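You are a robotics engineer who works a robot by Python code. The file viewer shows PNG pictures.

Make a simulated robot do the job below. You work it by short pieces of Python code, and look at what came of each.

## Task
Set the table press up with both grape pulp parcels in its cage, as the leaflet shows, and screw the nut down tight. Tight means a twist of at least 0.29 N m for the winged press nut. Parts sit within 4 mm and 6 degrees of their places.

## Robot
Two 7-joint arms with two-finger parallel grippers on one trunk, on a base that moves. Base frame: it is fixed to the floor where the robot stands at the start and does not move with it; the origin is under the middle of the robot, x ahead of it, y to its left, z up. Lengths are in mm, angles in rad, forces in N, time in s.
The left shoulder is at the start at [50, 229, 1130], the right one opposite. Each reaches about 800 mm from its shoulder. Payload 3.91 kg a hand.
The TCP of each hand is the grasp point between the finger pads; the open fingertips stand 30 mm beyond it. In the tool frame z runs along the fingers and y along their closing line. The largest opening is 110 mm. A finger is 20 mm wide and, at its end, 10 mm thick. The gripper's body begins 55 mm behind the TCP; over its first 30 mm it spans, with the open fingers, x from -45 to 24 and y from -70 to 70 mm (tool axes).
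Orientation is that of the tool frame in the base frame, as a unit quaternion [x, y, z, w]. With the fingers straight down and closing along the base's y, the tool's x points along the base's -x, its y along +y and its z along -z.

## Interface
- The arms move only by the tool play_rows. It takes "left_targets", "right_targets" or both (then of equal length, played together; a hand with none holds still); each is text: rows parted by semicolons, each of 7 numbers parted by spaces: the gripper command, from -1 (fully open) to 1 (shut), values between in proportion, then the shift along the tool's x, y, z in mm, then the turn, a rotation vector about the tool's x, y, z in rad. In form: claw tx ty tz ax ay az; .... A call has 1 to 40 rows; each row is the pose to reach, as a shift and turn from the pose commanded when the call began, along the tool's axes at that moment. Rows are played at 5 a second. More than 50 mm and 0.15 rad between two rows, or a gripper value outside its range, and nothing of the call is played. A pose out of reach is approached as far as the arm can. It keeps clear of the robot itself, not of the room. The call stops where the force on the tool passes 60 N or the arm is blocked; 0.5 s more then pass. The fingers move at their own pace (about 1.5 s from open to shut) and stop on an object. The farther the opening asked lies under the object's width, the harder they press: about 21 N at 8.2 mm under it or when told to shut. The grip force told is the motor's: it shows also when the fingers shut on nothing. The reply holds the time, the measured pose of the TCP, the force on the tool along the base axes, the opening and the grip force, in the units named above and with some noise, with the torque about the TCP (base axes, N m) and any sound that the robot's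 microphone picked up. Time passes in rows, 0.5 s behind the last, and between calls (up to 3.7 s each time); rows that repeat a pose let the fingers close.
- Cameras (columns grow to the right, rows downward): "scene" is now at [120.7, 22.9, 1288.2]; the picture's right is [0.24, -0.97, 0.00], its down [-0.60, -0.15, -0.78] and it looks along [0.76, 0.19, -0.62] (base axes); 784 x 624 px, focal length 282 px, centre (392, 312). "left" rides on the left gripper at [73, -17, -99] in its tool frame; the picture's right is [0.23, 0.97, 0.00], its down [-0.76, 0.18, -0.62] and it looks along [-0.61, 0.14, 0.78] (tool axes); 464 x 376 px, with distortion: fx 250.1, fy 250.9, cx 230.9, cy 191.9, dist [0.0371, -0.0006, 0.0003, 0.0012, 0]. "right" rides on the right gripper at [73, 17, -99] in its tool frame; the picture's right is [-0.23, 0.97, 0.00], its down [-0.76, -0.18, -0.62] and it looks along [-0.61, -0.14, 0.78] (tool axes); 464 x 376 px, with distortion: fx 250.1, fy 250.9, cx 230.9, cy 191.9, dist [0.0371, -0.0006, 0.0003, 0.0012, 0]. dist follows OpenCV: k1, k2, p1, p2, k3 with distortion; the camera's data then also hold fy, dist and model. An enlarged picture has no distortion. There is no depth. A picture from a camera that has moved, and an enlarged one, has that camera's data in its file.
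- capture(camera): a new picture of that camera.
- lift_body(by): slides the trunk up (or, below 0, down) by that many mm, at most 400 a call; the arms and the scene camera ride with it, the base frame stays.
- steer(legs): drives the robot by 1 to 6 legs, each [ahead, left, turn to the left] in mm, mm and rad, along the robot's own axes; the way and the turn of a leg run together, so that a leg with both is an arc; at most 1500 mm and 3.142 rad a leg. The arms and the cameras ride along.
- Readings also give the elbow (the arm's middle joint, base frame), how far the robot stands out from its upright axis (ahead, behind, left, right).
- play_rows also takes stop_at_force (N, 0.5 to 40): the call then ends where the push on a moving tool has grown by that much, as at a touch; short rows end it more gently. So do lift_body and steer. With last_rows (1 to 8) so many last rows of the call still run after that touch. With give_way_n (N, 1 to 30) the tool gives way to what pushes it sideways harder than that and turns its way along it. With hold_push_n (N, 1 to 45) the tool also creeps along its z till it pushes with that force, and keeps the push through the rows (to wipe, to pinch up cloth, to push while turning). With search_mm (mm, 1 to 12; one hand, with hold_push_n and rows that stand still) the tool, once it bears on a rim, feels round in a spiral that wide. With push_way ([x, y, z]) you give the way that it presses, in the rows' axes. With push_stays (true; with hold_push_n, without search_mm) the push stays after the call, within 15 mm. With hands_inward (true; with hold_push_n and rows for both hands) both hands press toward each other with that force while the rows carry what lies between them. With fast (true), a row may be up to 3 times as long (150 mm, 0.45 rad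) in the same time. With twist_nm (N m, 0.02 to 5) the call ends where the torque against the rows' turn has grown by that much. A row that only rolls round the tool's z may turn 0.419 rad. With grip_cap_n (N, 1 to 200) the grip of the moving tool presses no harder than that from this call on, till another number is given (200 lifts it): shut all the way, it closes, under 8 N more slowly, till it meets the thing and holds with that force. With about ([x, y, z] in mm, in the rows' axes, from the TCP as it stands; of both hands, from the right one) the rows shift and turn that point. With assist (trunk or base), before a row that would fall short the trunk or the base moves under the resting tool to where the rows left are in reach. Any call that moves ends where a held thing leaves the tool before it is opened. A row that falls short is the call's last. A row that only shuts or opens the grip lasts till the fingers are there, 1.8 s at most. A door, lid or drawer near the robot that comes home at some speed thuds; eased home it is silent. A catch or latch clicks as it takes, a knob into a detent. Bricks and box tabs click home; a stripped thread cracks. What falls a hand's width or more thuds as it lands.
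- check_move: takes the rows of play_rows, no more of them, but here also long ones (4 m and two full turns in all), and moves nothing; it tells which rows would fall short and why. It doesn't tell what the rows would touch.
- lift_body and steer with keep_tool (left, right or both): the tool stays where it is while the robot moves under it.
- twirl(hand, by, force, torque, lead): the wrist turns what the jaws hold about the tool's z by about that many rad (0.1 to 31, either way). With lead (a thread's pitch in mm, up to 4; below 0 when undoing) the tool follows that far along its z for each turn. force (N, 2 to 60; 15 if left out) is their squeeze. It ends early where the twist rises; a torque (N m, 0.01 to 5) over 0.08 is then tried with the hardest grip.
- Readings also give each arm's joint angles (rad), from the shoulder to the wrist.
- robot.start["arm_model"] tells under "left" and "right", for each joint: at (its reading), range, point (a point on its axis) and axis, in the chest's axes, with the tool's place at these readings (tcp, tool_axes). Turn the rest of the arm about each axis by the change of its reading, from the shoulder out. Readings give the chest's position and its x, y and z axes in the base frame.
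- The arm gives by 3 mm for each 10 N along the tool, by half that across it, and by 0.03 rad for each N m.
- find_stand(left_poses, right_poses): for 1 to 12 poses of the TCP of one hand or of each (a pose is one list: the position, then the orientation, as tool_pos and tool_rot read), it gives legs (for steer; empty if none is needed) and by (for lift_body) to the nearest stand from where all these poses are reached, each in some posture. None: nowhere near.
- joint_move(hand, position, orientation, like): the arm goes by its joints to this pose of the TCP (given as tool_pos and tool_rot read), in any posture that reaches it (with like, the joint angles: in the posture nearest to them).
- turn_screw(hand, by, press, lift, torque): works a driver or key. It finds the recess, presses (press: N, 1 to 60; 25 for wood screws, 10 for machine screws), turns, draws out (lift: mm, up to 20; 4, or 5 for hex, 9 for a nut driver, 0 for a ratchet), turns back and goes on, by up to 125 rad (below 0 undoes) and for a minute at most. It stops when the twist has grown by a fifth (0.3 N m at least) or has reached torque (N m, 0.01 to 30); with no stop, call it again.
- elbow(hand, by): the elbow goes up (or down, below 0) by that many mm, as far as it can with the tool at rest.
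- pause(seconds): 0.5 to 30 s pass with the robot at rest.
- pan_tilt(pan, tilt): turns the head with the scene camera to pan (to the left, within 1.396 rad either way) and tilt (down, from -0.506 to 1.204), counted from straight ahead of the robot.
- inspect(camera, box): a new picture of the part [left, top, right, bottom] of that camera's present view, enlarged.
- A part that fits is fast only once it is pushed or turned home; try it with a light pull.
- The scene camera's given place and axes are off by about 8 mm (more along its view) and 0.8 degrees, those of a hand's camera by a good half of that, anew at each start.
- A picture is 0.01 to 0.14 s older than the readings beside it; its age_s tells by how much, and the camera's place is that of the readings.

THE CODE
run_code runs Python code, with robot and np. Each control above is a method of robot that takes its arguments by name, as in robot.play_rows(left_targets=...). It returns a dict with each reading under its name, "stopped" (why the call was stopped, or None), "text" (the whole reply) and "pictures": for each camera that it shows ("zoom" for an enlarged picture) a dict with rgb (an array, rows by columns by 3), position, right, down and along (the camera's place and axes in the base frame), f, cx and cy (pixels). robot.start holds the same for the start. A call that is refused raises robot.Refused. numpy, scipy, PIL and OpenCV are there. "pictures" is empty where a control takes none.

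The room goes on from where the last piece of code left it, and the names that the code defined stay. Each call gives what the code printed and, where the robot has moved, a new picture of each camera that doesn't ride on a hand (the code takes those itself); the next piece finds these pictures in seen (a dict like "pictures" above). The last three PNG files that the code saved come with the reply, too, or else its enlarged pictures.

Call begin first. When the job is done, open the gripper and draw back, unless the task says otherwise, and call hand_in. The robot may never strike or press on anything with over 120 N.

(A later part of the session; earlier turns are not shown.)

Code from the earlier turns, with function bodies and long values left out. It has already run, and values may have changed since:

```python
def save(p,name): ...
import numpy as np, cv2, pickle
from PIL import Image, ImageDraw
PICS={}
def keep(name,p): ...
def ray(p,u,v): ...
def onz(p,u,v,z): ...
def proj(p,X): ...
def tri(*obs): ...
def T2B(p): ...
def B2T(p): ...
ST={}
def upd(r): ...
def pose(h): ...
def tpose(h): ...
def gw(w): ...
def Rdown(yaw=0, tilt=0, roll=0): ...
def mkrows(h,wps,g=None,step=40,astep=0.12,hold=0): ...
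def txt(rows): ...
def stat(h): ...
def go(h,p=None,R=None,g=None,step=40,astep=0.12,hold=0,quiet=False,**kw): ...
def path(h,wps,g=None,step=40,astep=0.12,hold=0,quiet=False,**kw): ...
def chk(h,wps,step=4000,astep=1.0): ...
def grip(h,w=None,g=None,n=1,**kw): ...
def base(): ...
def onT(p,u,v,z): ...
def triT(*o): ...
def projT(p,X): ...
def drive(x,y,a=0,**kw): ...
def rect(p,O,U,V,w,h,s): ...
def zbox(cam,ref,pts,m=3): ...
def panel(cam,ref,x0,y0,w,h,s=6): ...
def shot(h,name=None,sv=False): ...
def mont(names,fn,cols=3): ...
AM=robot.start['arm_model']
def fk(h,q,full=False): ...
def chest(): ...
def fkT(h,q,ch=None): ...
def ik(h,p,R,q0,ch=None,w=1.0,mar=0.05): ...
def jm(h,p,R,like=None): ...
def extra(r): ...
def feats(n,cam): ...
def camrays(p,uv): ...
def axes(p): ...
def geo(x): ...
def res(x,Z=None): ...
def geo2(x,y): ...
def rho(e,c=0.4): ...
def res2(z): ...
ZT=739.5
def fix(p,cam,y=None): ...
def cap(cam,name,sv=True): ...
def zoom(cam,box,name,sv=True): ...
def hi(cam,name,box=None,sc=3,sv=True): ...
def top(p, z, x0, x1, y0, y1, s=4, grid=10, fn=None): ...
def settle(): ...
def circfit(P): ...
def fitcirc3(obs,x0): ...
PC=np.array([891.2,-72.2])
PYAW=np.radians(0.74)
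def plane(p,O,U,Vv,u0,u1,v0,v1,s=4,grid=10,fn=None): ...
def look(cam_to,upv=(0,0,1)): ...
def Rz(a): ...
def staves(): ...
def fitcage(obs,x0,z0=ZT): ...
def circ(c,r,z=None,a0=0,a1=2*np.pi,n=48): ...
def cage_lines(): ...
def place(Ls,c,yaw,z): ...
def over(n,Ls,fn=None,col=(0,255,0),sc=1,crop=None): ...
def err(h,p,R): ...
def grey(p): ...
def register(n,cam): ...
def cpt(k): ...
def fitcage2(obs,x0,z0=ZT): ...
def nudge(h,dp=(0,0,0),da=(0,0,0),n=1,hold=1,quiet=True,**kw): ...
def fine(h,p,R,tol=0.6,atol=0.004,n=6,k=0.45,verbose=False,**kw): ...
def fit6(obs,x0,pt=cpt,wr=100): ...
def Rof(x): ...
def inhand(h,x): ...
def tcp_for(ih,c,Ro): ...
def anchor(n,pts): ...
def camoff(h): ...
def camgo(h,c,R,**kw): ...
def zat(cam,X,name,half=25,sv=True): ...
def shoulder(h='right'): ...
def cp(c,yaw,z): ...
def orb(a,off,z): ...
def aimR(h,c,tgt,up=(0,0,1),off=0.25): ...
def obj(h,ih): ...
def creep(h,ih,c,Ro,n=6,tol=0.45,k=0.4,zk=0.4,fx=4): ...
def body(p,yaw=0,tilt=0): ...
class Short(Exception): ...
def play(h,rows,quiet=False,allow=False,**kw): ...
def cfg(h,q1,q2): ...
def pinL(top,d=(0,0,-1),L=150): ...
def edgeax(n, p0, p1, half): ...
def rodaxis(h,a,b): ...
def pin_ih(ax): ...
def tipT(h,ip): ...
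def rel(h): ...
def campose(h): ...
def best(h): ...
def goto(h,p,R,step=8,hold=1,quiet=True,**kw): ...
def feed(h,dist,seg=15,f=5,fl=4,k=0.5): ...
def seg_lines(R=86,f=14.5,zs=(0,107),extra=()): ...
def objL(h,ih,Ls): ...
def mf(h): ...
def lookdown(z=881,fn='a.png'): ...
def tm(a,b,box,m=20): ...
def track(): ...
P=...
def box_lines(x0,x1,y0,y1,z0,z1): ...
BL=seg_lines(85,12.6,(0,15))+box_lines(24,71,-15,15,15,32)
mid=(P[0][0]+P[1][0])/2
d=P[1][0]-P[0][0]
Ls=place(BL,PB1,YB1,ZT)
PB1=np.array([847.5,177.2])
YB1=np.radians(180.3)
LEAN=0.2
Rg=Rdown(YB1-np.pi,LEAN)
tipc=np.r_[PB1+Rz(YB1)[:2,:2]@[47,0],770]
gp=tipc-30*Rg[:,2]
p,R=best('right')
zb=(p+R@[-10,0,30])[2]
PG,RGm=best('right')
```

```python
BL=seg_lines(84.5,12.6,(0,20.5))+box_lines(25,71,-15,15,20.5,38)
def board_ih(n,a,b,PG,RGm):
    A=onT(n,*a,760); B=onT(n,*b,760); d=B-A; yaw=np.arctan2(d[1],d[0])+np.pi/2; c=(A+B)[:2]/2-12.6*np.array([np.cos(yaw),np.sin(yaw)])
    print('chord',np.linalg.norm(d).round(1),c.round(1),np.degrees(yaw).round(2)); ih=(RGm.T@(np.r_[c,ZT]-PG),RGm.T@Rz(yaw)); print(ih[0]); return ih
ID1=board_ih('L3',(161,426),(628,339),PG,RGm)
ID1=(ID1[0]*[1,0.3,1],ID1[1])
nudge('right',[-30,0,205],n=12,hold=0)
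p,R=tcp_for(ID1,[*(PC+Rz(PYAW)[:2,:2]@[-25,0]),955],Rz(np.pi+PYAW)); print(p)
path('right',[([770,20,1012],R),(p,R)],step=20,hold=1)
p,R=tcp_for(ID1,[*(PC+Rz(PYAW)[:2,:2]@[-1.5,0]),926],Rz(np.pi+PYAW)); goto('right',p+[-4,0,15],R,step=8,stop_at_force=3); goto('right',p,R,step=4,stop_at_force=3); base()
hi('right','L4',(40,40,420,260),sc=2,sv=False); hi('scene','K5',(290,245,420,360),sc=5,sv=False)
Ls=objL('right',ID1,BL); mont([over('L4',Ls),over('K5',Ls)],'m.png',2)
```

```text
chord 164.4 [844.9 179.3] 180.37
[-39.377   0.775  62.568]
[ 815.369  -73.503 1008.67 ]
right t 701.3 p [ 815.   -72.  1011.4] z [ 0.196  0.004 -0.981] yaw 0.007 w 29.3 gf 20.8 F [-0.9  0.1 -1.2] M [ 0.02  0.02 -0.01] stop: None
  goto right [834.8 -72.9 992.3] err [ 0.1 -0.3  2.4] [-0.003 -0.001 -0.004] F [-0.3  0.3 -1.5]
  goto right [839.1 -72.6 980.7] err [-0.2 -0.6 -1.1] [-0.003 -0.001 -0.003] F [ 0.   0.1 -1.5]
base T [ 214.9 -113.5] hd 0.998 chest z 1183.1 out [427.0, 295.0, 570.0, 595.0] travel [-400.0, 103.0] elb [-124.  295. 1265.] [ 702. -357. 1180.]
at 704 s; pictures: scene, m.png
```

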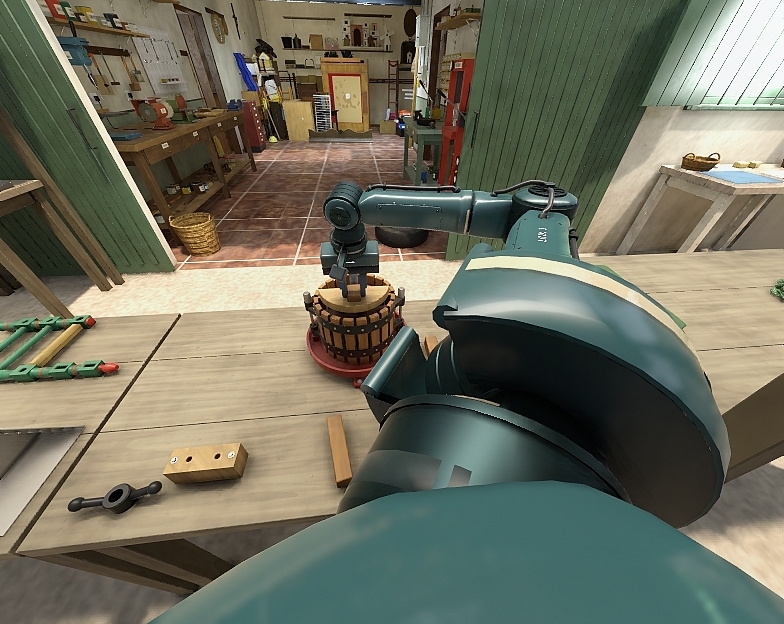

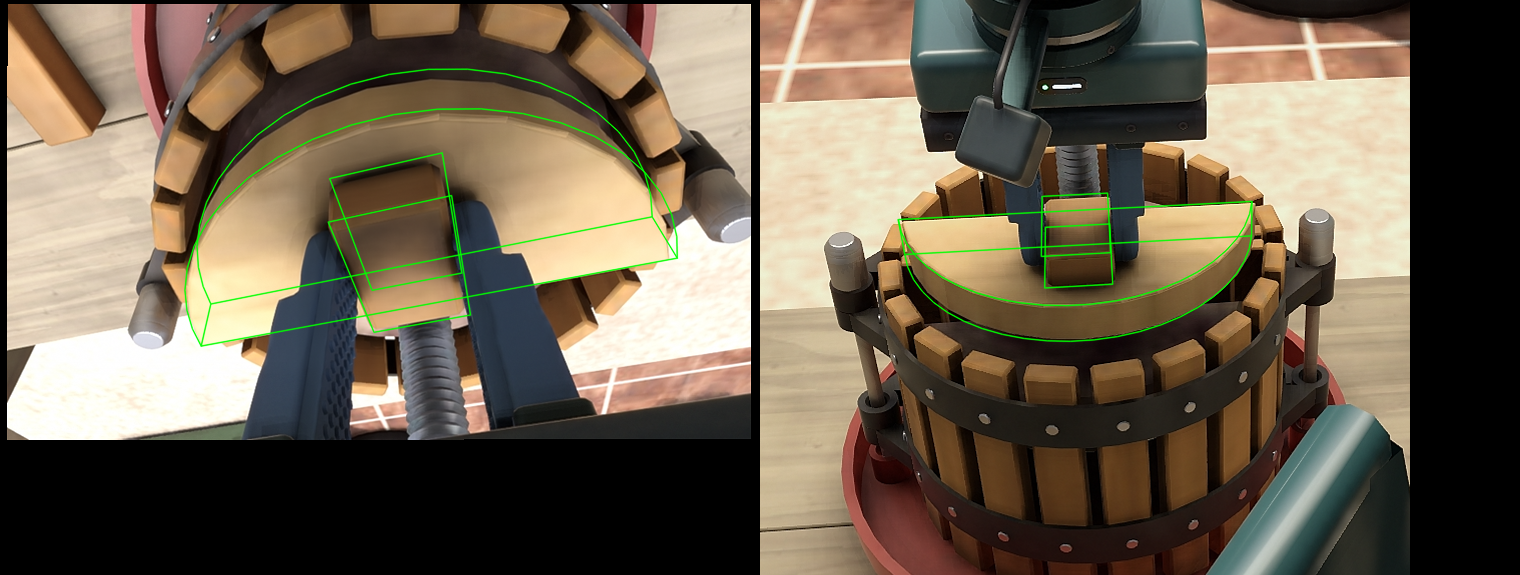

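```python
nudge('right',[-0.5,0,0],hold=0)
ok=feed('right',28,seg=7,f=3)
if ok: feed('right',16,seg=2,f=3)
print(best('right')[0]); hi('right','L4',(40,40,420,260),sc=2,sv=False); hi('scene','K5',(290,245,420,360),sc=5,sv=False); mont(['L4','K5'],'m.png',2)
```

```text
7 [838.4 -73.3 972.8] [-0.3  0.4 -0.7] [-0.07  0.02 -0.01]
right t 706.7 p [839.4 -74.  973.3] z [ 0.195  0.009 -0.981] yaw 0.017 w 29.3 gf 21.5 F [ 0.7  0.2 -0.7] M [-0.04 -0.01  0.01] stop: stopped in row 3 (right hand): the force on the tool changed by as much as was asked; the commanded pose now lies on the row's line, as far along as the tool got
  >> stopped in row 3 (right hand): the force on the tool changed by as much as was asked; the commanded pose now lies on the row's line, as far along as the tool got
14 [839.4 -74.  973.3] [ 0.7  0.2 -0.7] [-0.04 -0.01  0.01]
[839.337 -73.543 973.278]
at 707 s; pictures: scene, m.png
```

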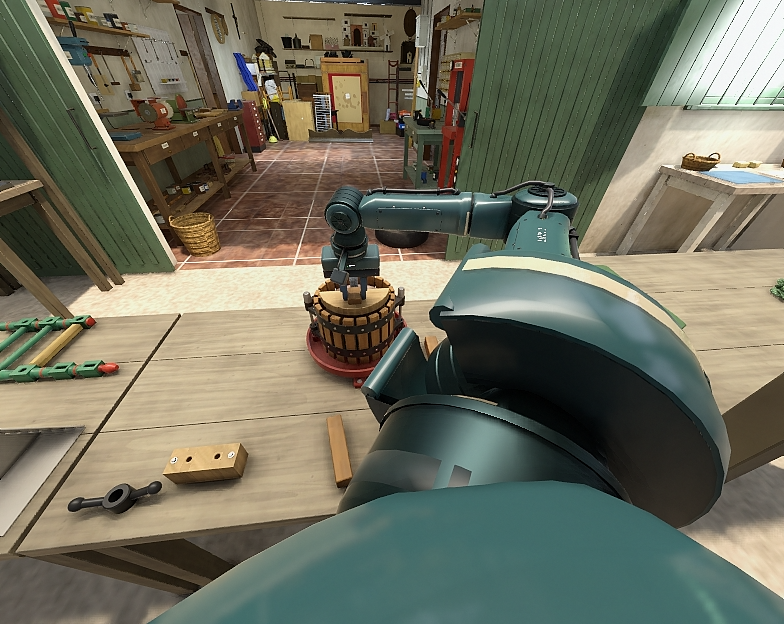

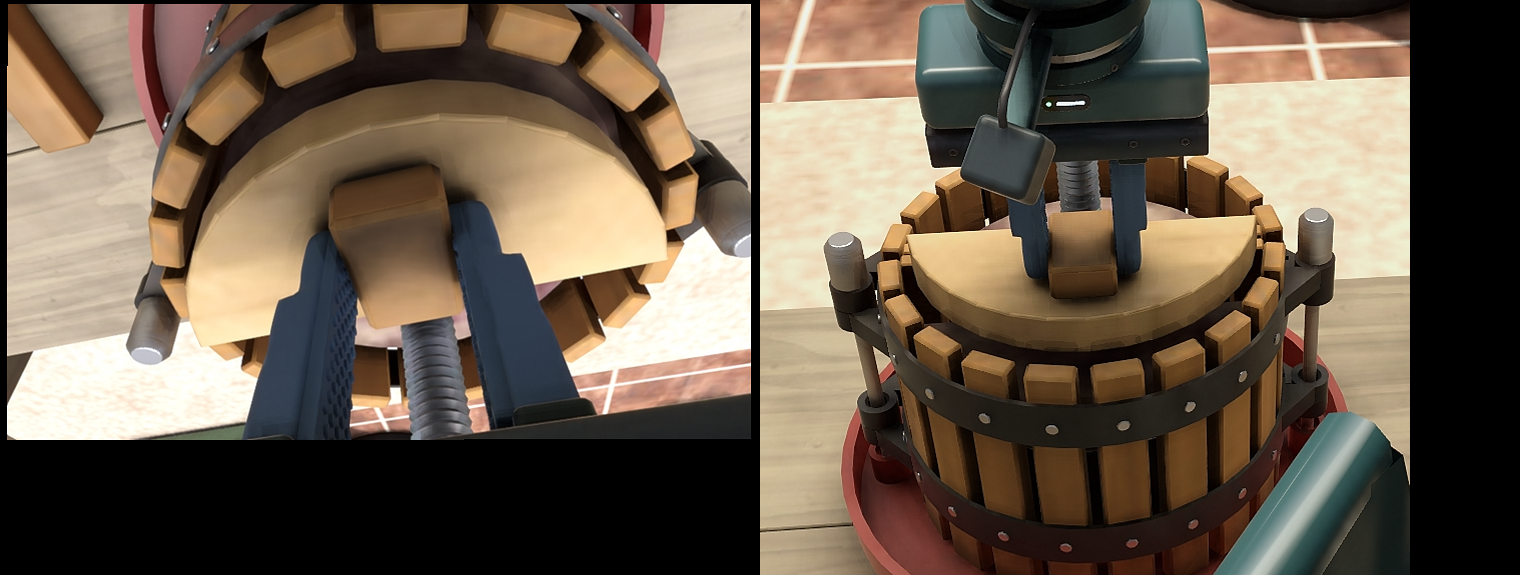

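```python
print(onT('L4',420,47,919.7),onT('L4',428,80,919.7))
nudge('right',[0,0,3],hold=0); nudge('right',[-3.6,1.0,0],hold=1)
ok=feed('right',26,seg=6.5,f=3)
if ok: feed('right',14,seg=2,f=3)
print(best('right')[0]); hi('right','L4',(40,40,420,260),sc=2,sv=False); hi('scene','K5',(290,245,420,360),sc=5,sv=False); mont(['L4','K5'],'m.png',2)
```

```text
[800.894 -58.997 919.7  ] [809.82  -58.227 919.7  ]
6 [836.4 -72.6 968.5] [ 0.3 -0.1 -1.6] [-0.01 -0.02 -0.03]
13 [835.8 -72.2 962.6] [-0.1 -0.1 -1.1] [-0.03  0.01  0.01]
20 [835.7 -73.4 955.1] [-0.3  0.2 -1.8] [-0.02  0.02  0.02]
26 [837.5 -70.8 950.8] [-0.2  0.2 -1.1] [0.03 0.01 0.02]
2 [836.6 -72.1 946.8] [ 0.2  0.1 -1.2] [-0.02  0.04 -0.01]
4 [836.5 -73.  945.1] [-0.   0.  -1.4] [ 0.03 -0.01  0.  ]
right t 715.4 p [835.7 -72.6 944.6] z [ 0.195  0.011 -0.981] yaw 0.017 w 29.3 gf 20.9 F [-0.1 -0.2 -1. ] M [0.03 0.   0.02] stop: stopped in row 3 (right hand): the force on the tool changed by as much as was asked; the commanded pose now lies on the row's line, as far along as the tool got
  >> stopped in row 3 (right hand): the force on the tool changed by as much as was asked; the commanded pose now lies on the row's line, as far along as the tool got
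6 [835.7 -72.6 944.6] [ 0.  -0.8  1.5] [0.03 0.   0.02]
[835.712 -71.688 944.648]
at 715 s; pictures: scene, m.png
```

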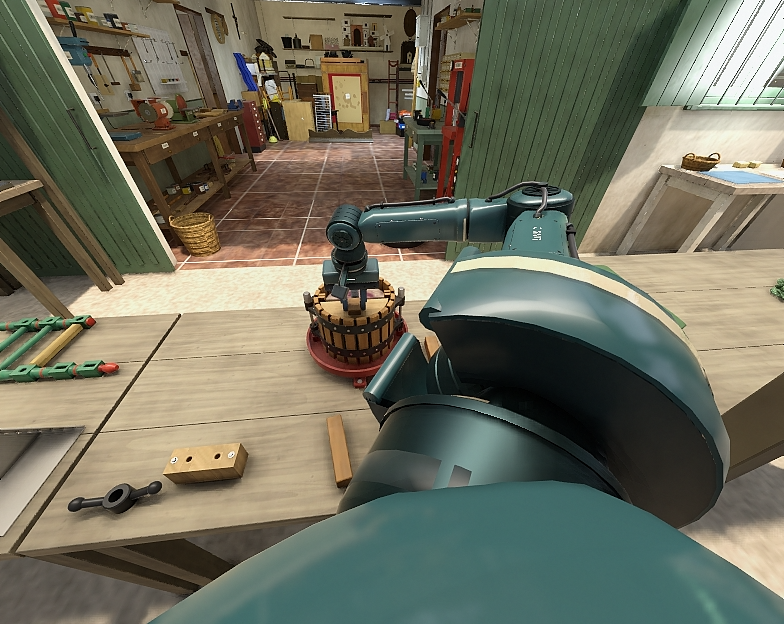

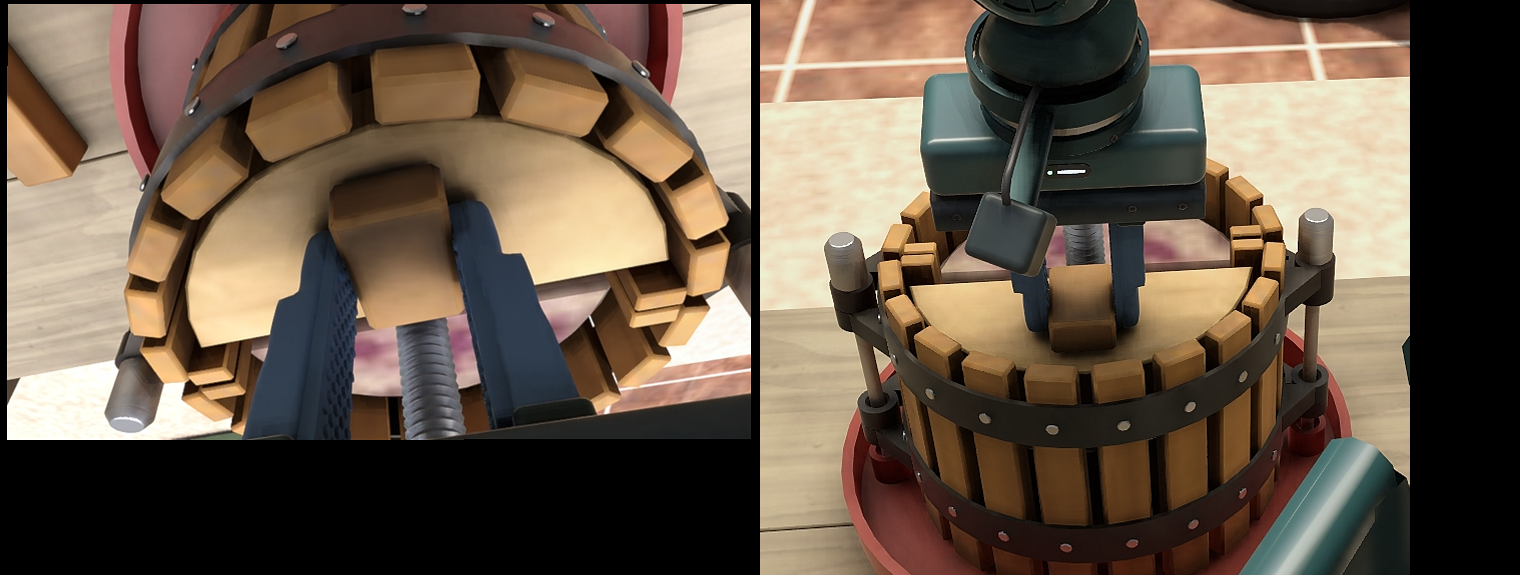

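```python
TB1=best('right')
grip('right',46); nudge('right',[-15,0,125],n=10); lookdown(z=908)
for x in [(574,391),(440,500)]: print(onT('Q1',*x,757.5))
print(onT('Q1',435,495,775),onT('Q1',367,444,775),onT('Q1',399,411,775),onT('Q1',467,463,775),'plate',onT('Q1',529,622,770))
chk('right',[([850,-300,1060],Rdown(0,0.2)),([810,-440,920],Rdown(0,0.2)),([805,-462,792],Rdown(0,0.2))])
```

```text
right t 715.9 p [835.7 -72.5 944.6] z [ 0.195  0.011 -0.981] yaw 0.017 w 45.6 gf 0.1 F [-0.4  0.2 -0.1] M [-0.01 -0.02 -0.01] stop: None
[ 845.161 -378.1    757.5  ]
[ 838.657 -488.484  757.5  ]
[ 830.991 -474.943  775.   ] [ 787.351 -475.126  775.   ] [ 787.715 -446.     775.   ] [ 830.376 -444.905  775.   ] plate [ 931.507 -514.46   770.   ]
right hand would fall short: row 1, 2, 3 (row 1: joint 6 at its end (1 is at the shoulder); short by 157.0 mm and 0.349 rad; another posture of the arm reaches the last pose; with assist the robot looks for a place from which the rows are in reach)
at 721 s; pictures: scene, a.png
```

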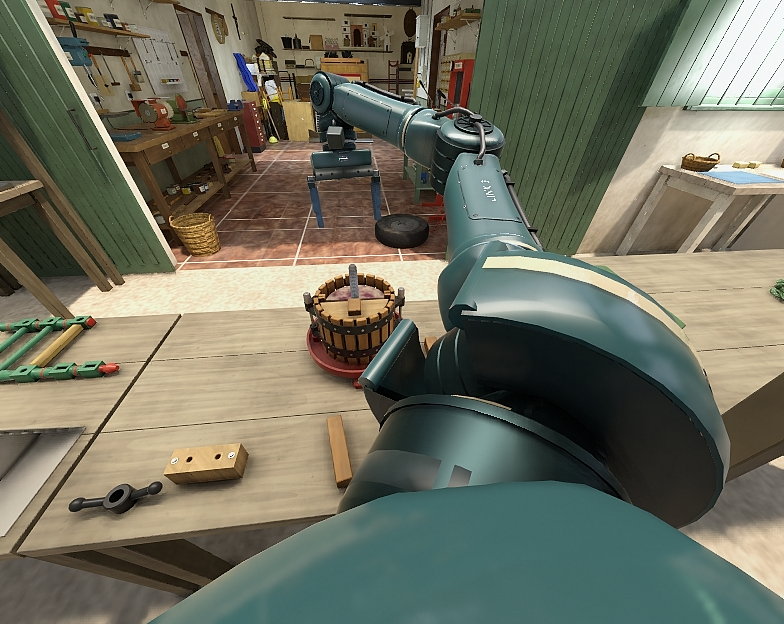

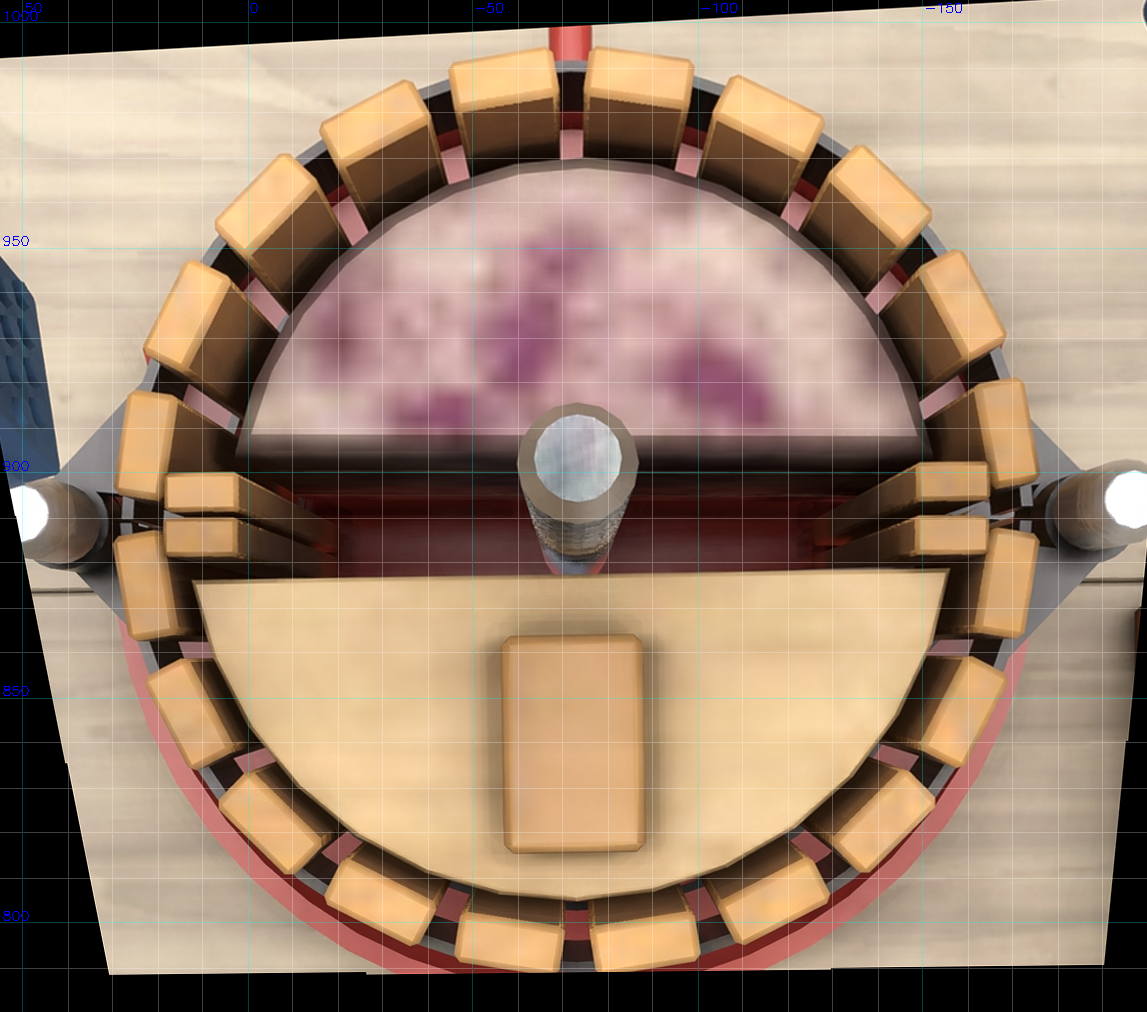

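```python
print(ST['right_joint angles'], AM['right']['range'])
print({k:v for k,v in ST.items() if k not in('text','pictures')})
print(TB1)
cap('scene','s0')
```

```text
[2.136, 1.162, -2.026, 0.948, 1.859, -2.018, 0.545] [[-1.15192, 2.96706], [-0.40143, 2.56563], [-2.56563, 2.56563], [0.03491, 2.51327], [-2.86234, 2.86234], [-2.00713, 2.00713], [-3.00197, 3.00197]]
{'stopped': None, 't': 720.9, 'left_tool_pos': [62.0, 390.5, 1206.1], 'left_tool_rot': [0.714, -0.7, 0.001, -0.001], 'left_ft_force': [-0.2, -1.0, 0.5], 'left_mean force': [0.05, 0.08, 0.18], 'left_torque': [0.0, 0.04, -0.02], 'left_grip_width': 109.9, 'left_finger_force': 0.0, 'left_joint angles': [2.217, 1.175, -1.637, 1.873, -1.148, 1.991, -1.962], 'left_elbow': [-177.8, 271.5, 1265.8], 'right_tool_pos': [905.2, 103.2, 1125.5], 'right_tool_rot': [-0.217, 0.964, -0.034, -0.147], 'right_ft_force': [0.4, -0.6, -0.8], 'right_mean force': [0.48, 0.02, 0.5], 'right_torque': [0.02, 0.0, 0.03], 'right_grip_width': 109.7, 'right_finger_force': 0.1, 'right_joint angles': [2.136, 1.162, -2.026, 0.948, 1.859, -2.018, 0.545], 'right_elbow': [765.9, -95.9, 1250.6], 'trunk travel left (down, up)': [-402.0, 101.0], 'robot x, y, heading': [232.7, -70.3, 1.191], 'stands out': [500.0, 295.0, 570.0, 645.0], 'chest position': [233.1, -70.5, 1183.5], 'chest axes': [[0.3707, 0.9287, 0.0003], [-0.9287, 0.3707, 0.0002], [0.0, -0.0004, 1.0]], 'head pan, tilt': [-1.1, 0.702], 'cut short': 'leg 1', "left joints allow a turn about the tool's z of": [1.047, -5.061], "right joints allow a turn about the tool's z of": [2.443, -3.491], 'right hand out of reach, approached as far as the arm can': 'row 8 (row 8: the arm would meet the other arm; short by 6.0 mm and 0.0 rad)', 'left hand out of reach, approached as far as the arm can': 'row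 8 (row 8: joint 2 at its end (1 is at the shoulder); short by 6.0 mm and 0.07 rad)', 'stops so far': 2, 'stopped in leg 1': "the robot was blocked (the scanner: something stands in the base's way); the commanded pose is now the measured one", 'stopped in row 2 (right hand)': "the force on the tool changed by as much as was asked; the commanded pose now lies on the row's line, as far along as the tool got", 'stopped in row 3 (right hand)': "the force on the tool changed by as much as was asked; the commanded pose now lies on the row's line, as far along as the tool got", 'stopped in row 4 (right hand)': "the force on the tool changed by as much as was asked; the commanded pose now lies on the row's line, as far along as the tool got", 'stopped in row 6 (right hand)': "the force on the tool changed by as much as was asked; the commanded pose now lies on the row's line, as far along as the tool got", 'stopped in row 7 (right hand)': "the force on the tool changed by as much as was asked; the commanded pose now lies on the row's line, as far along as the tool got", 'stopped in row 8 (right hand)': "the force on the tool changed by as much as was asked; the commanded pose now lies on the row's line, as far along as the tool got"}
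(array([835.712, -71.688, 944.648]), array([[-0.981, -0.016,  0.196],
       [-0.014,  1.   ,  0.01 ],
       [-0.196,  0.007, -0.981]]))
at 721 s; pictures: s0.png
```

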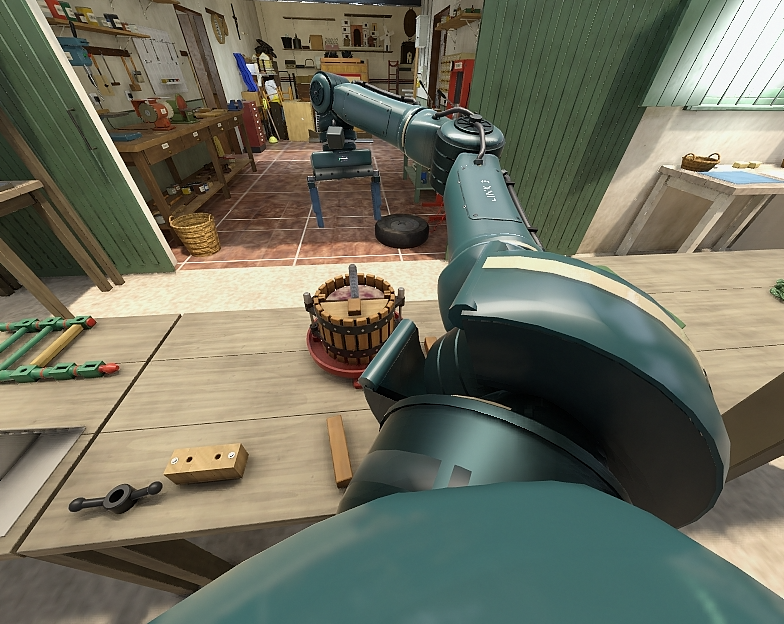

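```python
R2=Rdown(0,0.2)
chk('right',[([930,-200,1090],Rdown(0,0.0)),([900,-380,1000],R2),([815,-460,900],R2),([812,-460,794],R2)])
chk('right',[([930,-100,1090],Rdown(0,0.2)),([930,-280,1060],R2),([815,-460,900],R2),([812,-460,794],R2)])
q=np.array(ST['right_joint angles'])
for p,R in [([930,-100,1090],R2),([930,-280,1060],R2),([815,-460,900],R2),([812,-460,794],R2)]:
    q,e1,e2=ik('right',np.array(p,float),R,q,w=3); print(q.round(2),round(e1,1),round(e2,3),fkT('right',q)[2][3].round())
```

```text
every row is in reach
every row is in reach
[ 2.22  1.49 -1.97  1.48  1.43 -1.7   0.95] 0.0 0.0 [ 714. -331. 1202.]
[ 2.18  1.91 -1.73  1.52  1.23 -1.81  0.54] 0.0 0.0 [ 649. -415. 1132.]
[ 1.91  2.52 -1.82  1.65  1.26 -1.35  0.18] 0.1 0.0 [ 479. -492. 1100.]
[ 2.05  2.52 -2.11  1.49  1.17 -1.12  0.14] 0.0 0.0 [ 486. -478. 1063.]
at 721 s; pictures: scene
```

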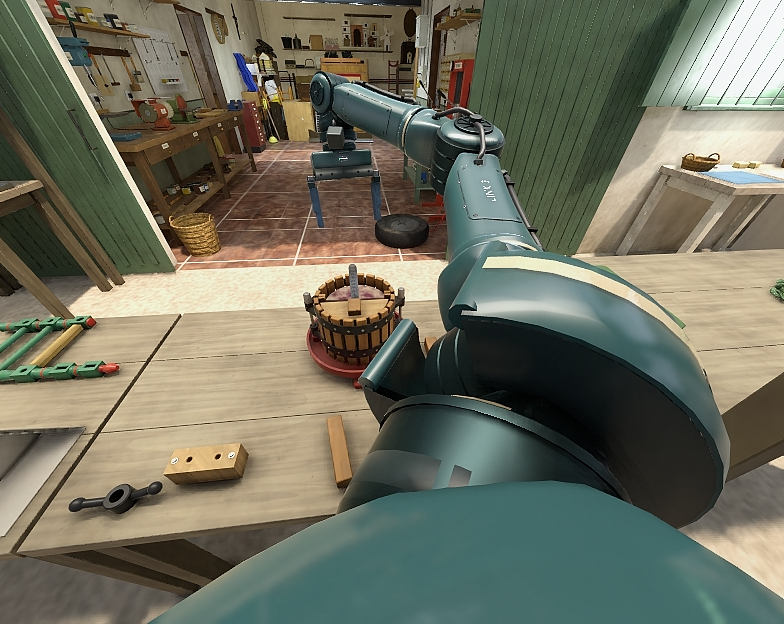

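```python
path('right',[([930,-100,1100],R2),([930,-280,1060],R2)],g=-1)
base(); print(ST['right_joint angles'])
r=upd(robot.elbow(hand='right',by=80)); base(); print(ST['right_joint angles'])
```

```text
right t 723.3 p [ 926.4 -280.6 1064.6] z [ 0.2    0.001 -0.98 ] yaw 0.000 w 109.7 gf 0.0 F [-0.1 -0.1  0.2] M [-0.   -0.01  0.  ] stop: None
base T [ 214.9 -113.6] hd 0.998 chest z 1182.0 out [414.0, 295.0, 570.0, 737.0] travel [-402.0, 101.0] elb [-125.  296. 1265.] [ 647. -409. 1123.]
[2.297, 1.923, -1.78, 1.531, 1.18, -1.859, 0.525]
base T [ 214.9 -113.5] hd 0.998 chest z 1178.6 out [414.0, 295.0, 569.0, 737.0] travel [-402.0, 101.0] elb [-121.  296. 1264.] [ 635. -433. 1198.]
[1.417, 1.932, -1.264, 1.529, 1.503, -1.571, 0.597]
at 725 s; pictures: scene
```

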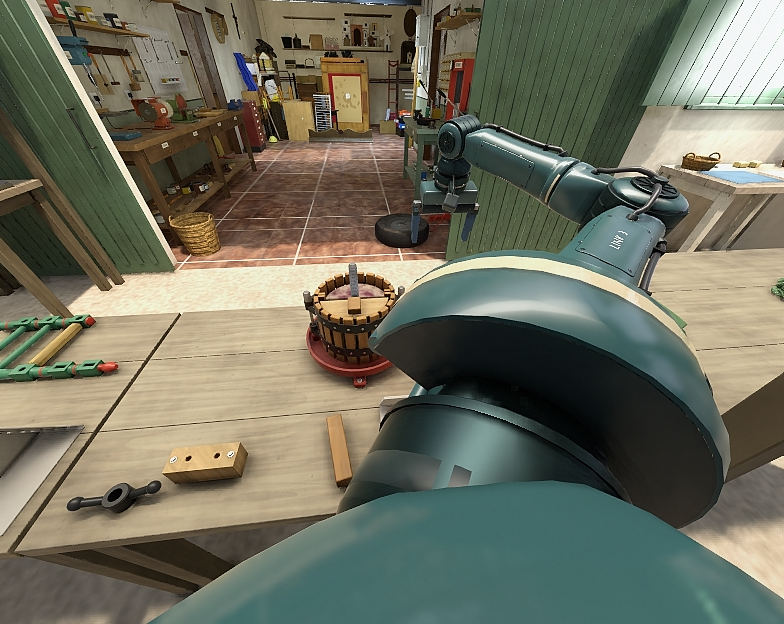

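```python
r=upd(robot.elbow(hand='right',by=80)); base(); print(ST['right_joint angles'])
go('right',[900,-350,1010],R2); base(); print(ST['right_joint angles'])
```

```text
base T [ 214.9 -113.5] hd 0.998 chest z 1182.0 out [414.0, 295.0, 570.0, 737.0] travel [-402.0, 101.0] elb [-125.  298. 1264.] [ 626. -422. 1279.]
[0.805, 2.053, -1.005, 1.531, 1.794, -1.281, 0.576]
right t 727.7 p [ 897.9 -352.7 1006.7] z [ 0.2    0.001 -0.98 ] yaw 0.000 w 109.7 gf 0.0 F [ 0.1  0.4 -0.3] M [-0.03  0.02 -0.03] stop: None
base T [ 214.9 -113.5] hd 0.998 chest z 1181.9 out [414.0, 295.0, 570.0, 753.0] travel [-402.0, 101.0] elb [-125.  298. 1264.] [ 590. -445. 1284.]
[0.922, 2.18, -1.354, 1.595, 1.847, -1.058, 0.429]
at 728 s; pictures: scene
```

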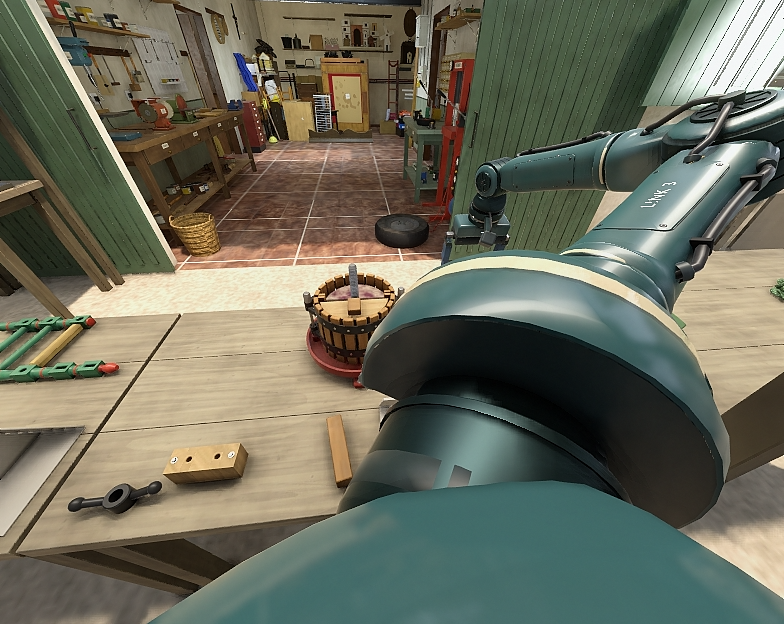

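```python
go('right',[860,-410,950],R2); base(); print(ST['right_joint angles'])
e=B2T(ST['right_elbow'])
if e[0]>560 or e[1]>-440:
    go('right',[815,-455,900],R2,hold=2); base(); print(ST['right_joint angles'])
cap('right','a')
```

```text
right t 728.7 p [ 864.1 -408.5  951.3] z [ 0.2    0.001 -0.98 ] yaw 0.000 w 109.7 gf 0.0 F [-0.3  0.5  0.2] M [0.   0.   0.01] stop: None
base T [ 214.9 -113.5] hd 0.998 chest z 1181.9 out [414.0, 295.0, 570.0, 754.0] travel [-402.0, 101.0] elb [-125.  298. 1264.] [ 566. -459. 1278.]
[1.011, 2.248, -1.634, 1.625, 1.861, -0.873, 0.307]
right t 729.8 p [ 814.5 -455.3  900.7] z [ 0.2   -0.001 -0.98 ] yaw 0.000 w 109.7 gf 0.0 F [-0.4  0.4  0.6] M [-0.03 -0.01 -0.01] stop: None
base T [ 214.9 -113.5] hd 0.998 chest z 1181.9 out [415.0, 295.0, 570.0, 737.0] travel [-402.0, 101.0] elb [-125.  298. 1264.] [ 536. -476. 1268.]
[1.096, 2.327, -1.887, 1.667, 1.848, -0.702, 0.208]
at 730 s; pictures: scene, a.png
```

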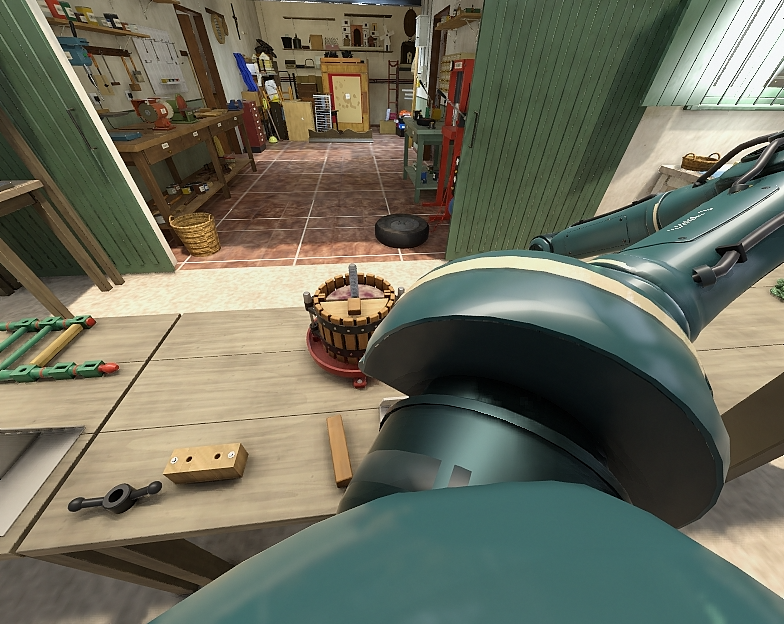

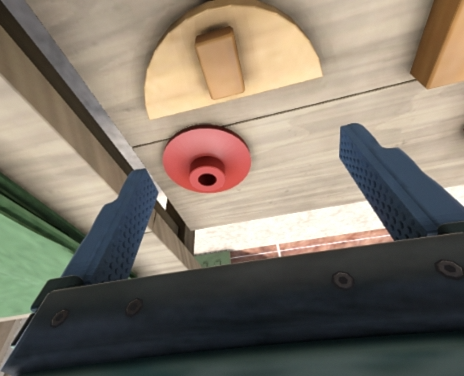

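```python
hi('right','B2a',(120,0,340,205),sc=4)
top('B2a',758,750,870,-560,-360,s=5,fn='a.png')
top('B2a',776,750,870,-560,-360,s=5,fn='b.png')
```

```text
at 730 s; pictures: B2a.png, a.png, b.png
```

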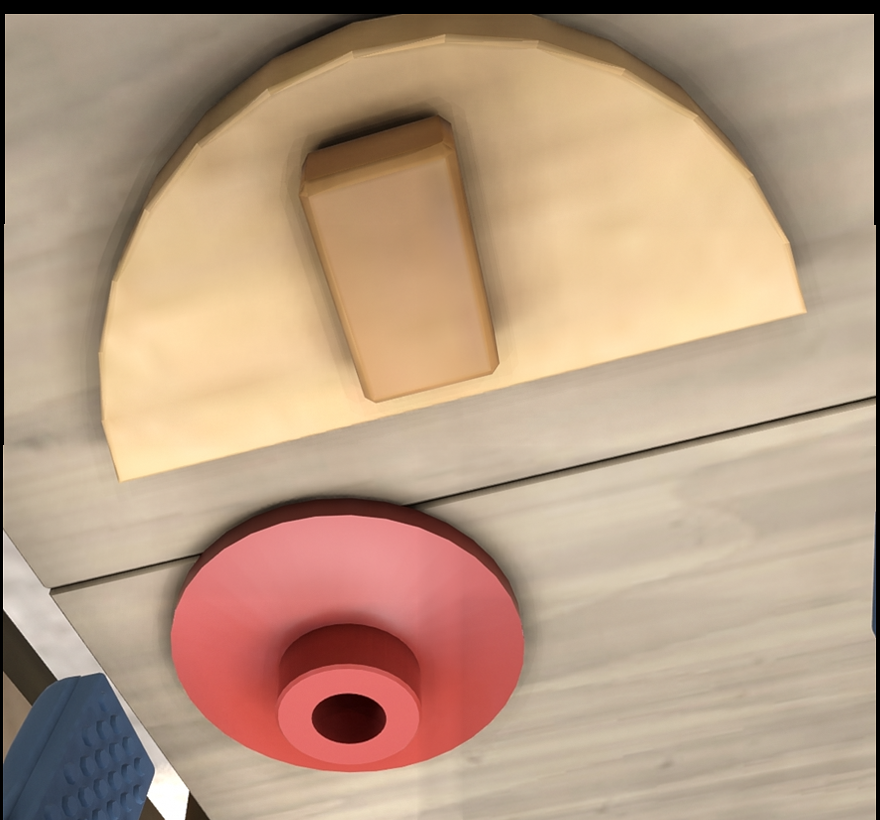

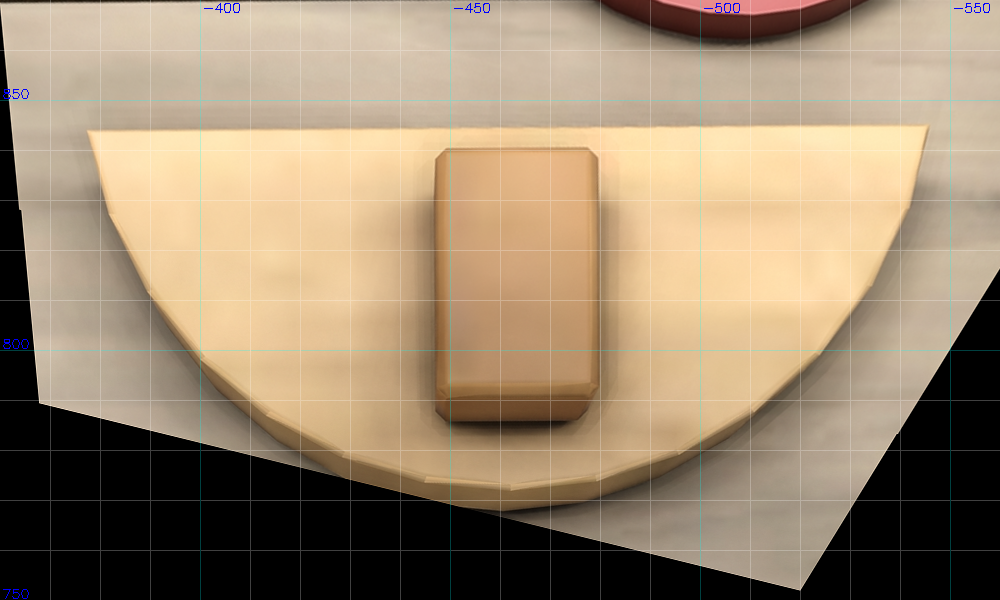

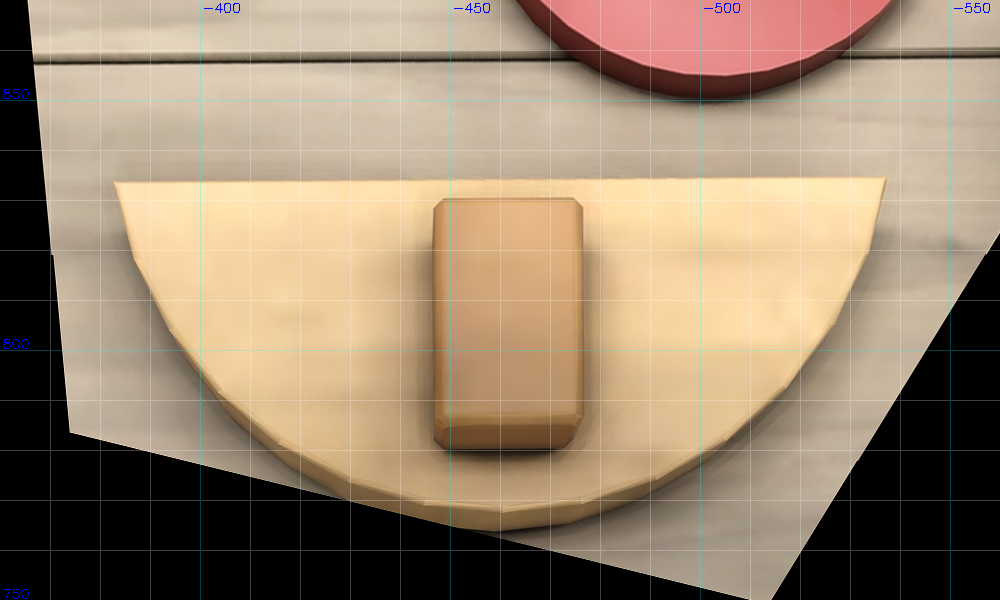

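```python
RG=Rdown(0.006,0.2)
go('right',[806,-461,840],RG,g=gw(52),step=20,hold=3); base(); print(ST['right_joint angles'])
goto('right',[804.4,-461.5,815],RG); base()
hi('right','B2b',(100,20,380,240),sc=3)
```

```text
right t 731.3 p [ 805.3 -459.4  838.6] z [ 0.2   -0.001 -0.98 ] yaw 0.000 w 51.7 gf 0.0 F [ 0.2 -0.6  0.6] M [ 0.03 -0.02 -0.01] stop: None
base T [ 214.9 -113.5] hd 0.998 chest z 1181.9 out [414.0, 295.0, 570.0, 726.0] travel [-402.0, 101.0] elb [-125.  298. 1264.] [ 560. -475. 1242.]
[1.18, 2.229, -2.094, 1.6, 1.822, -0.557, 0.215]
  goto right [ 805.3 -460.3  813.8] err [-0.9 -1.2  1.2] [ 0.     0.    -0.004] F [0. 0. 0.]
base T [ 214.9 -113.5] hd 0.998 chest z 1181.9 out [414.0, 295.0, 570.0, 726.0] travel [-402.0, 101.0] elb [-125.  298. 1264.] [ 567. -474. 1225.]
at 732 s; pictures: scene, B2b.png
```

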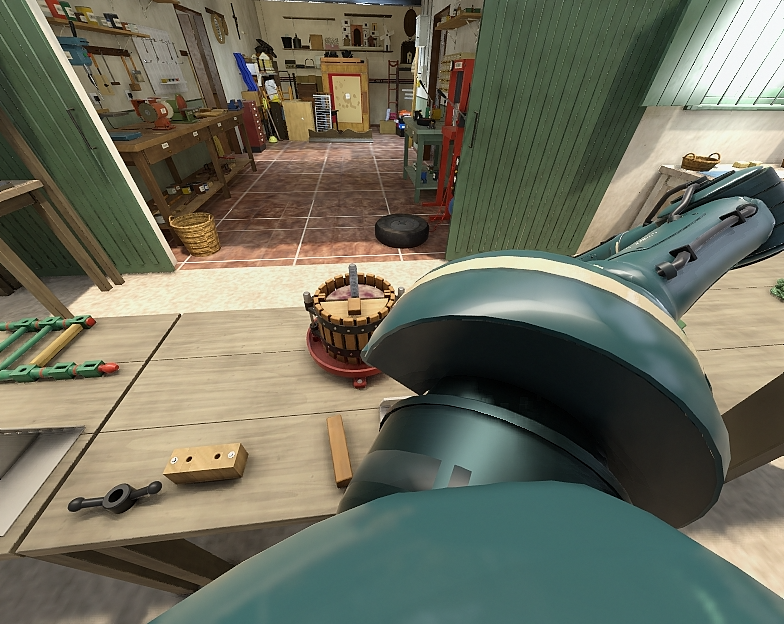

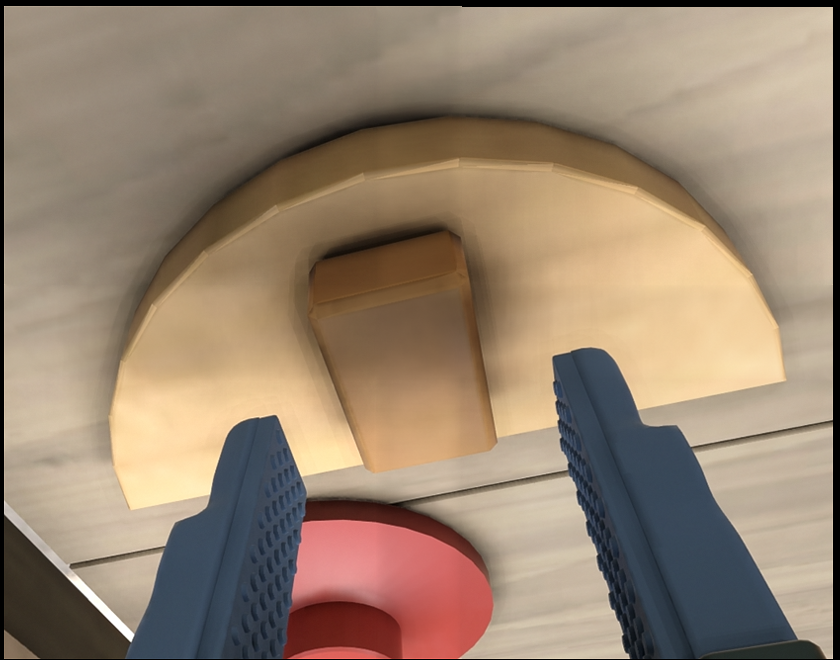

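```python
print(triT(('B2a',805,313),('B2b',786,380)), triT(('B2a',120,481),('B2b',131,509)))
r=nudge('right',[-0.6,-1.0,-14],n=3,hold=1,stop_at_force=4); print(best('right')[0].round(1),r['stopped'])
if not r['stopped']:
    r=nudge('right',[0,0,-10],n=10,hold=1,stop_at_force=3); print(best('right')[0].round(1),r['stopped'],B2T(ST['right_ft_force']))
nudge('right',[0,0,2.3],hold=3); print(best('right')[0].round(1),mf('right'))
hi('right','B2c',(100,40,400,260),sc=3)
```

```text
(array([ 843.658, -377.04 ,  758.234]), [0.7, 0.7]) (array([ 845.345, -545.134,  757.428]), [0.4, 0.4])
[ 804.7 -461.5  800.2] None
[ 803.4 -463.5  791.4] None [-0.137 -0.177 -0.3  ]
[ 804.8 -463.2  793.1] [-0.1  0.6 -0.2]
at 737 s; pictures: scene, B2c.png
```

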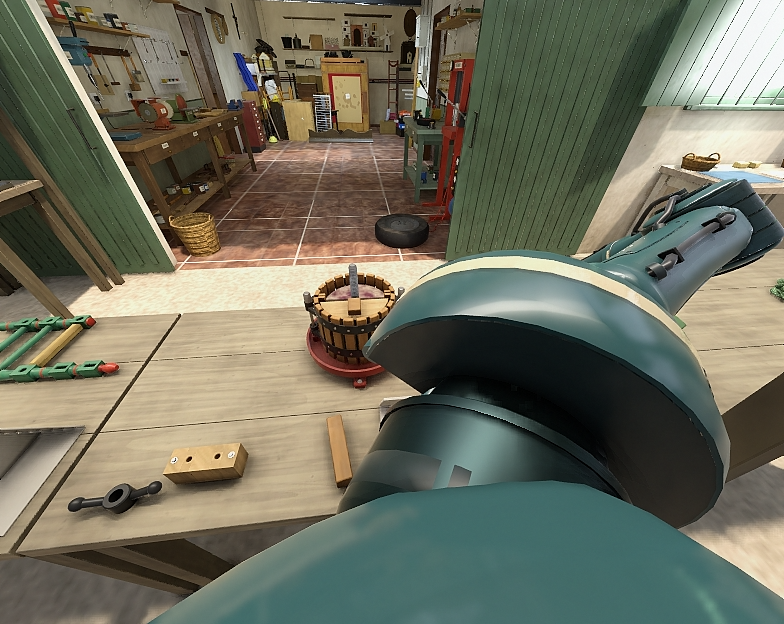

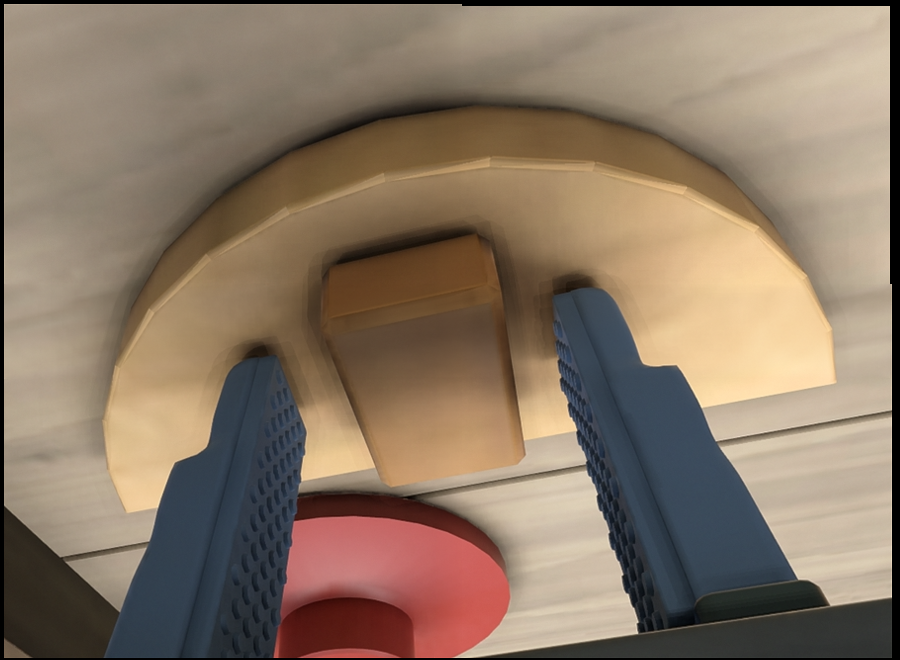

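```python
nudge('right',[0,1.2,0.3],hold=2)
grip('right',34,n=3); grip('right',g=1,n=2); nudge('right',hold=3); print(mf('right'))
PG,RGm=best('right'); print(PG.round(1))
hi('right','B2d',(100,40,400,260),sc=3,sv=False)
nudge('right',[0,0,30],n=3,hold=3); print(mf('right'),ST['right_grip_width'])
hi('right','B2e',(100,40,400,260),sc=3)
Image.fromarray(PICS['B2d']['rgb']).save('a.png')
```

```text
right t 738.5 p [ 804.3 -462.1  795.6] z [ 0.2  -0.   -0.98] yaw 0.010 w 33.5 gf 0.2 F [ 0.6 -0.5  0. ] M [ 0.01 -0.02  0.  ] stop: None
right t 739.3 p [ 804.3 -462.1  795.6] z [ 0.2    0.001 -0.98 ] yaw 0.008 w 29.3 gf 20.6 F [ 0.2 -0.1 -0.1] M [ 0.02  0.01 -0.01] stop: None
[ 0.5 -0.3 -0.2]
[ 804.1 -462.2  794.5]
[-0.   0.1 -1.2] 29.3
at 742 s; pictures: scene, B2e.png, a.png
```

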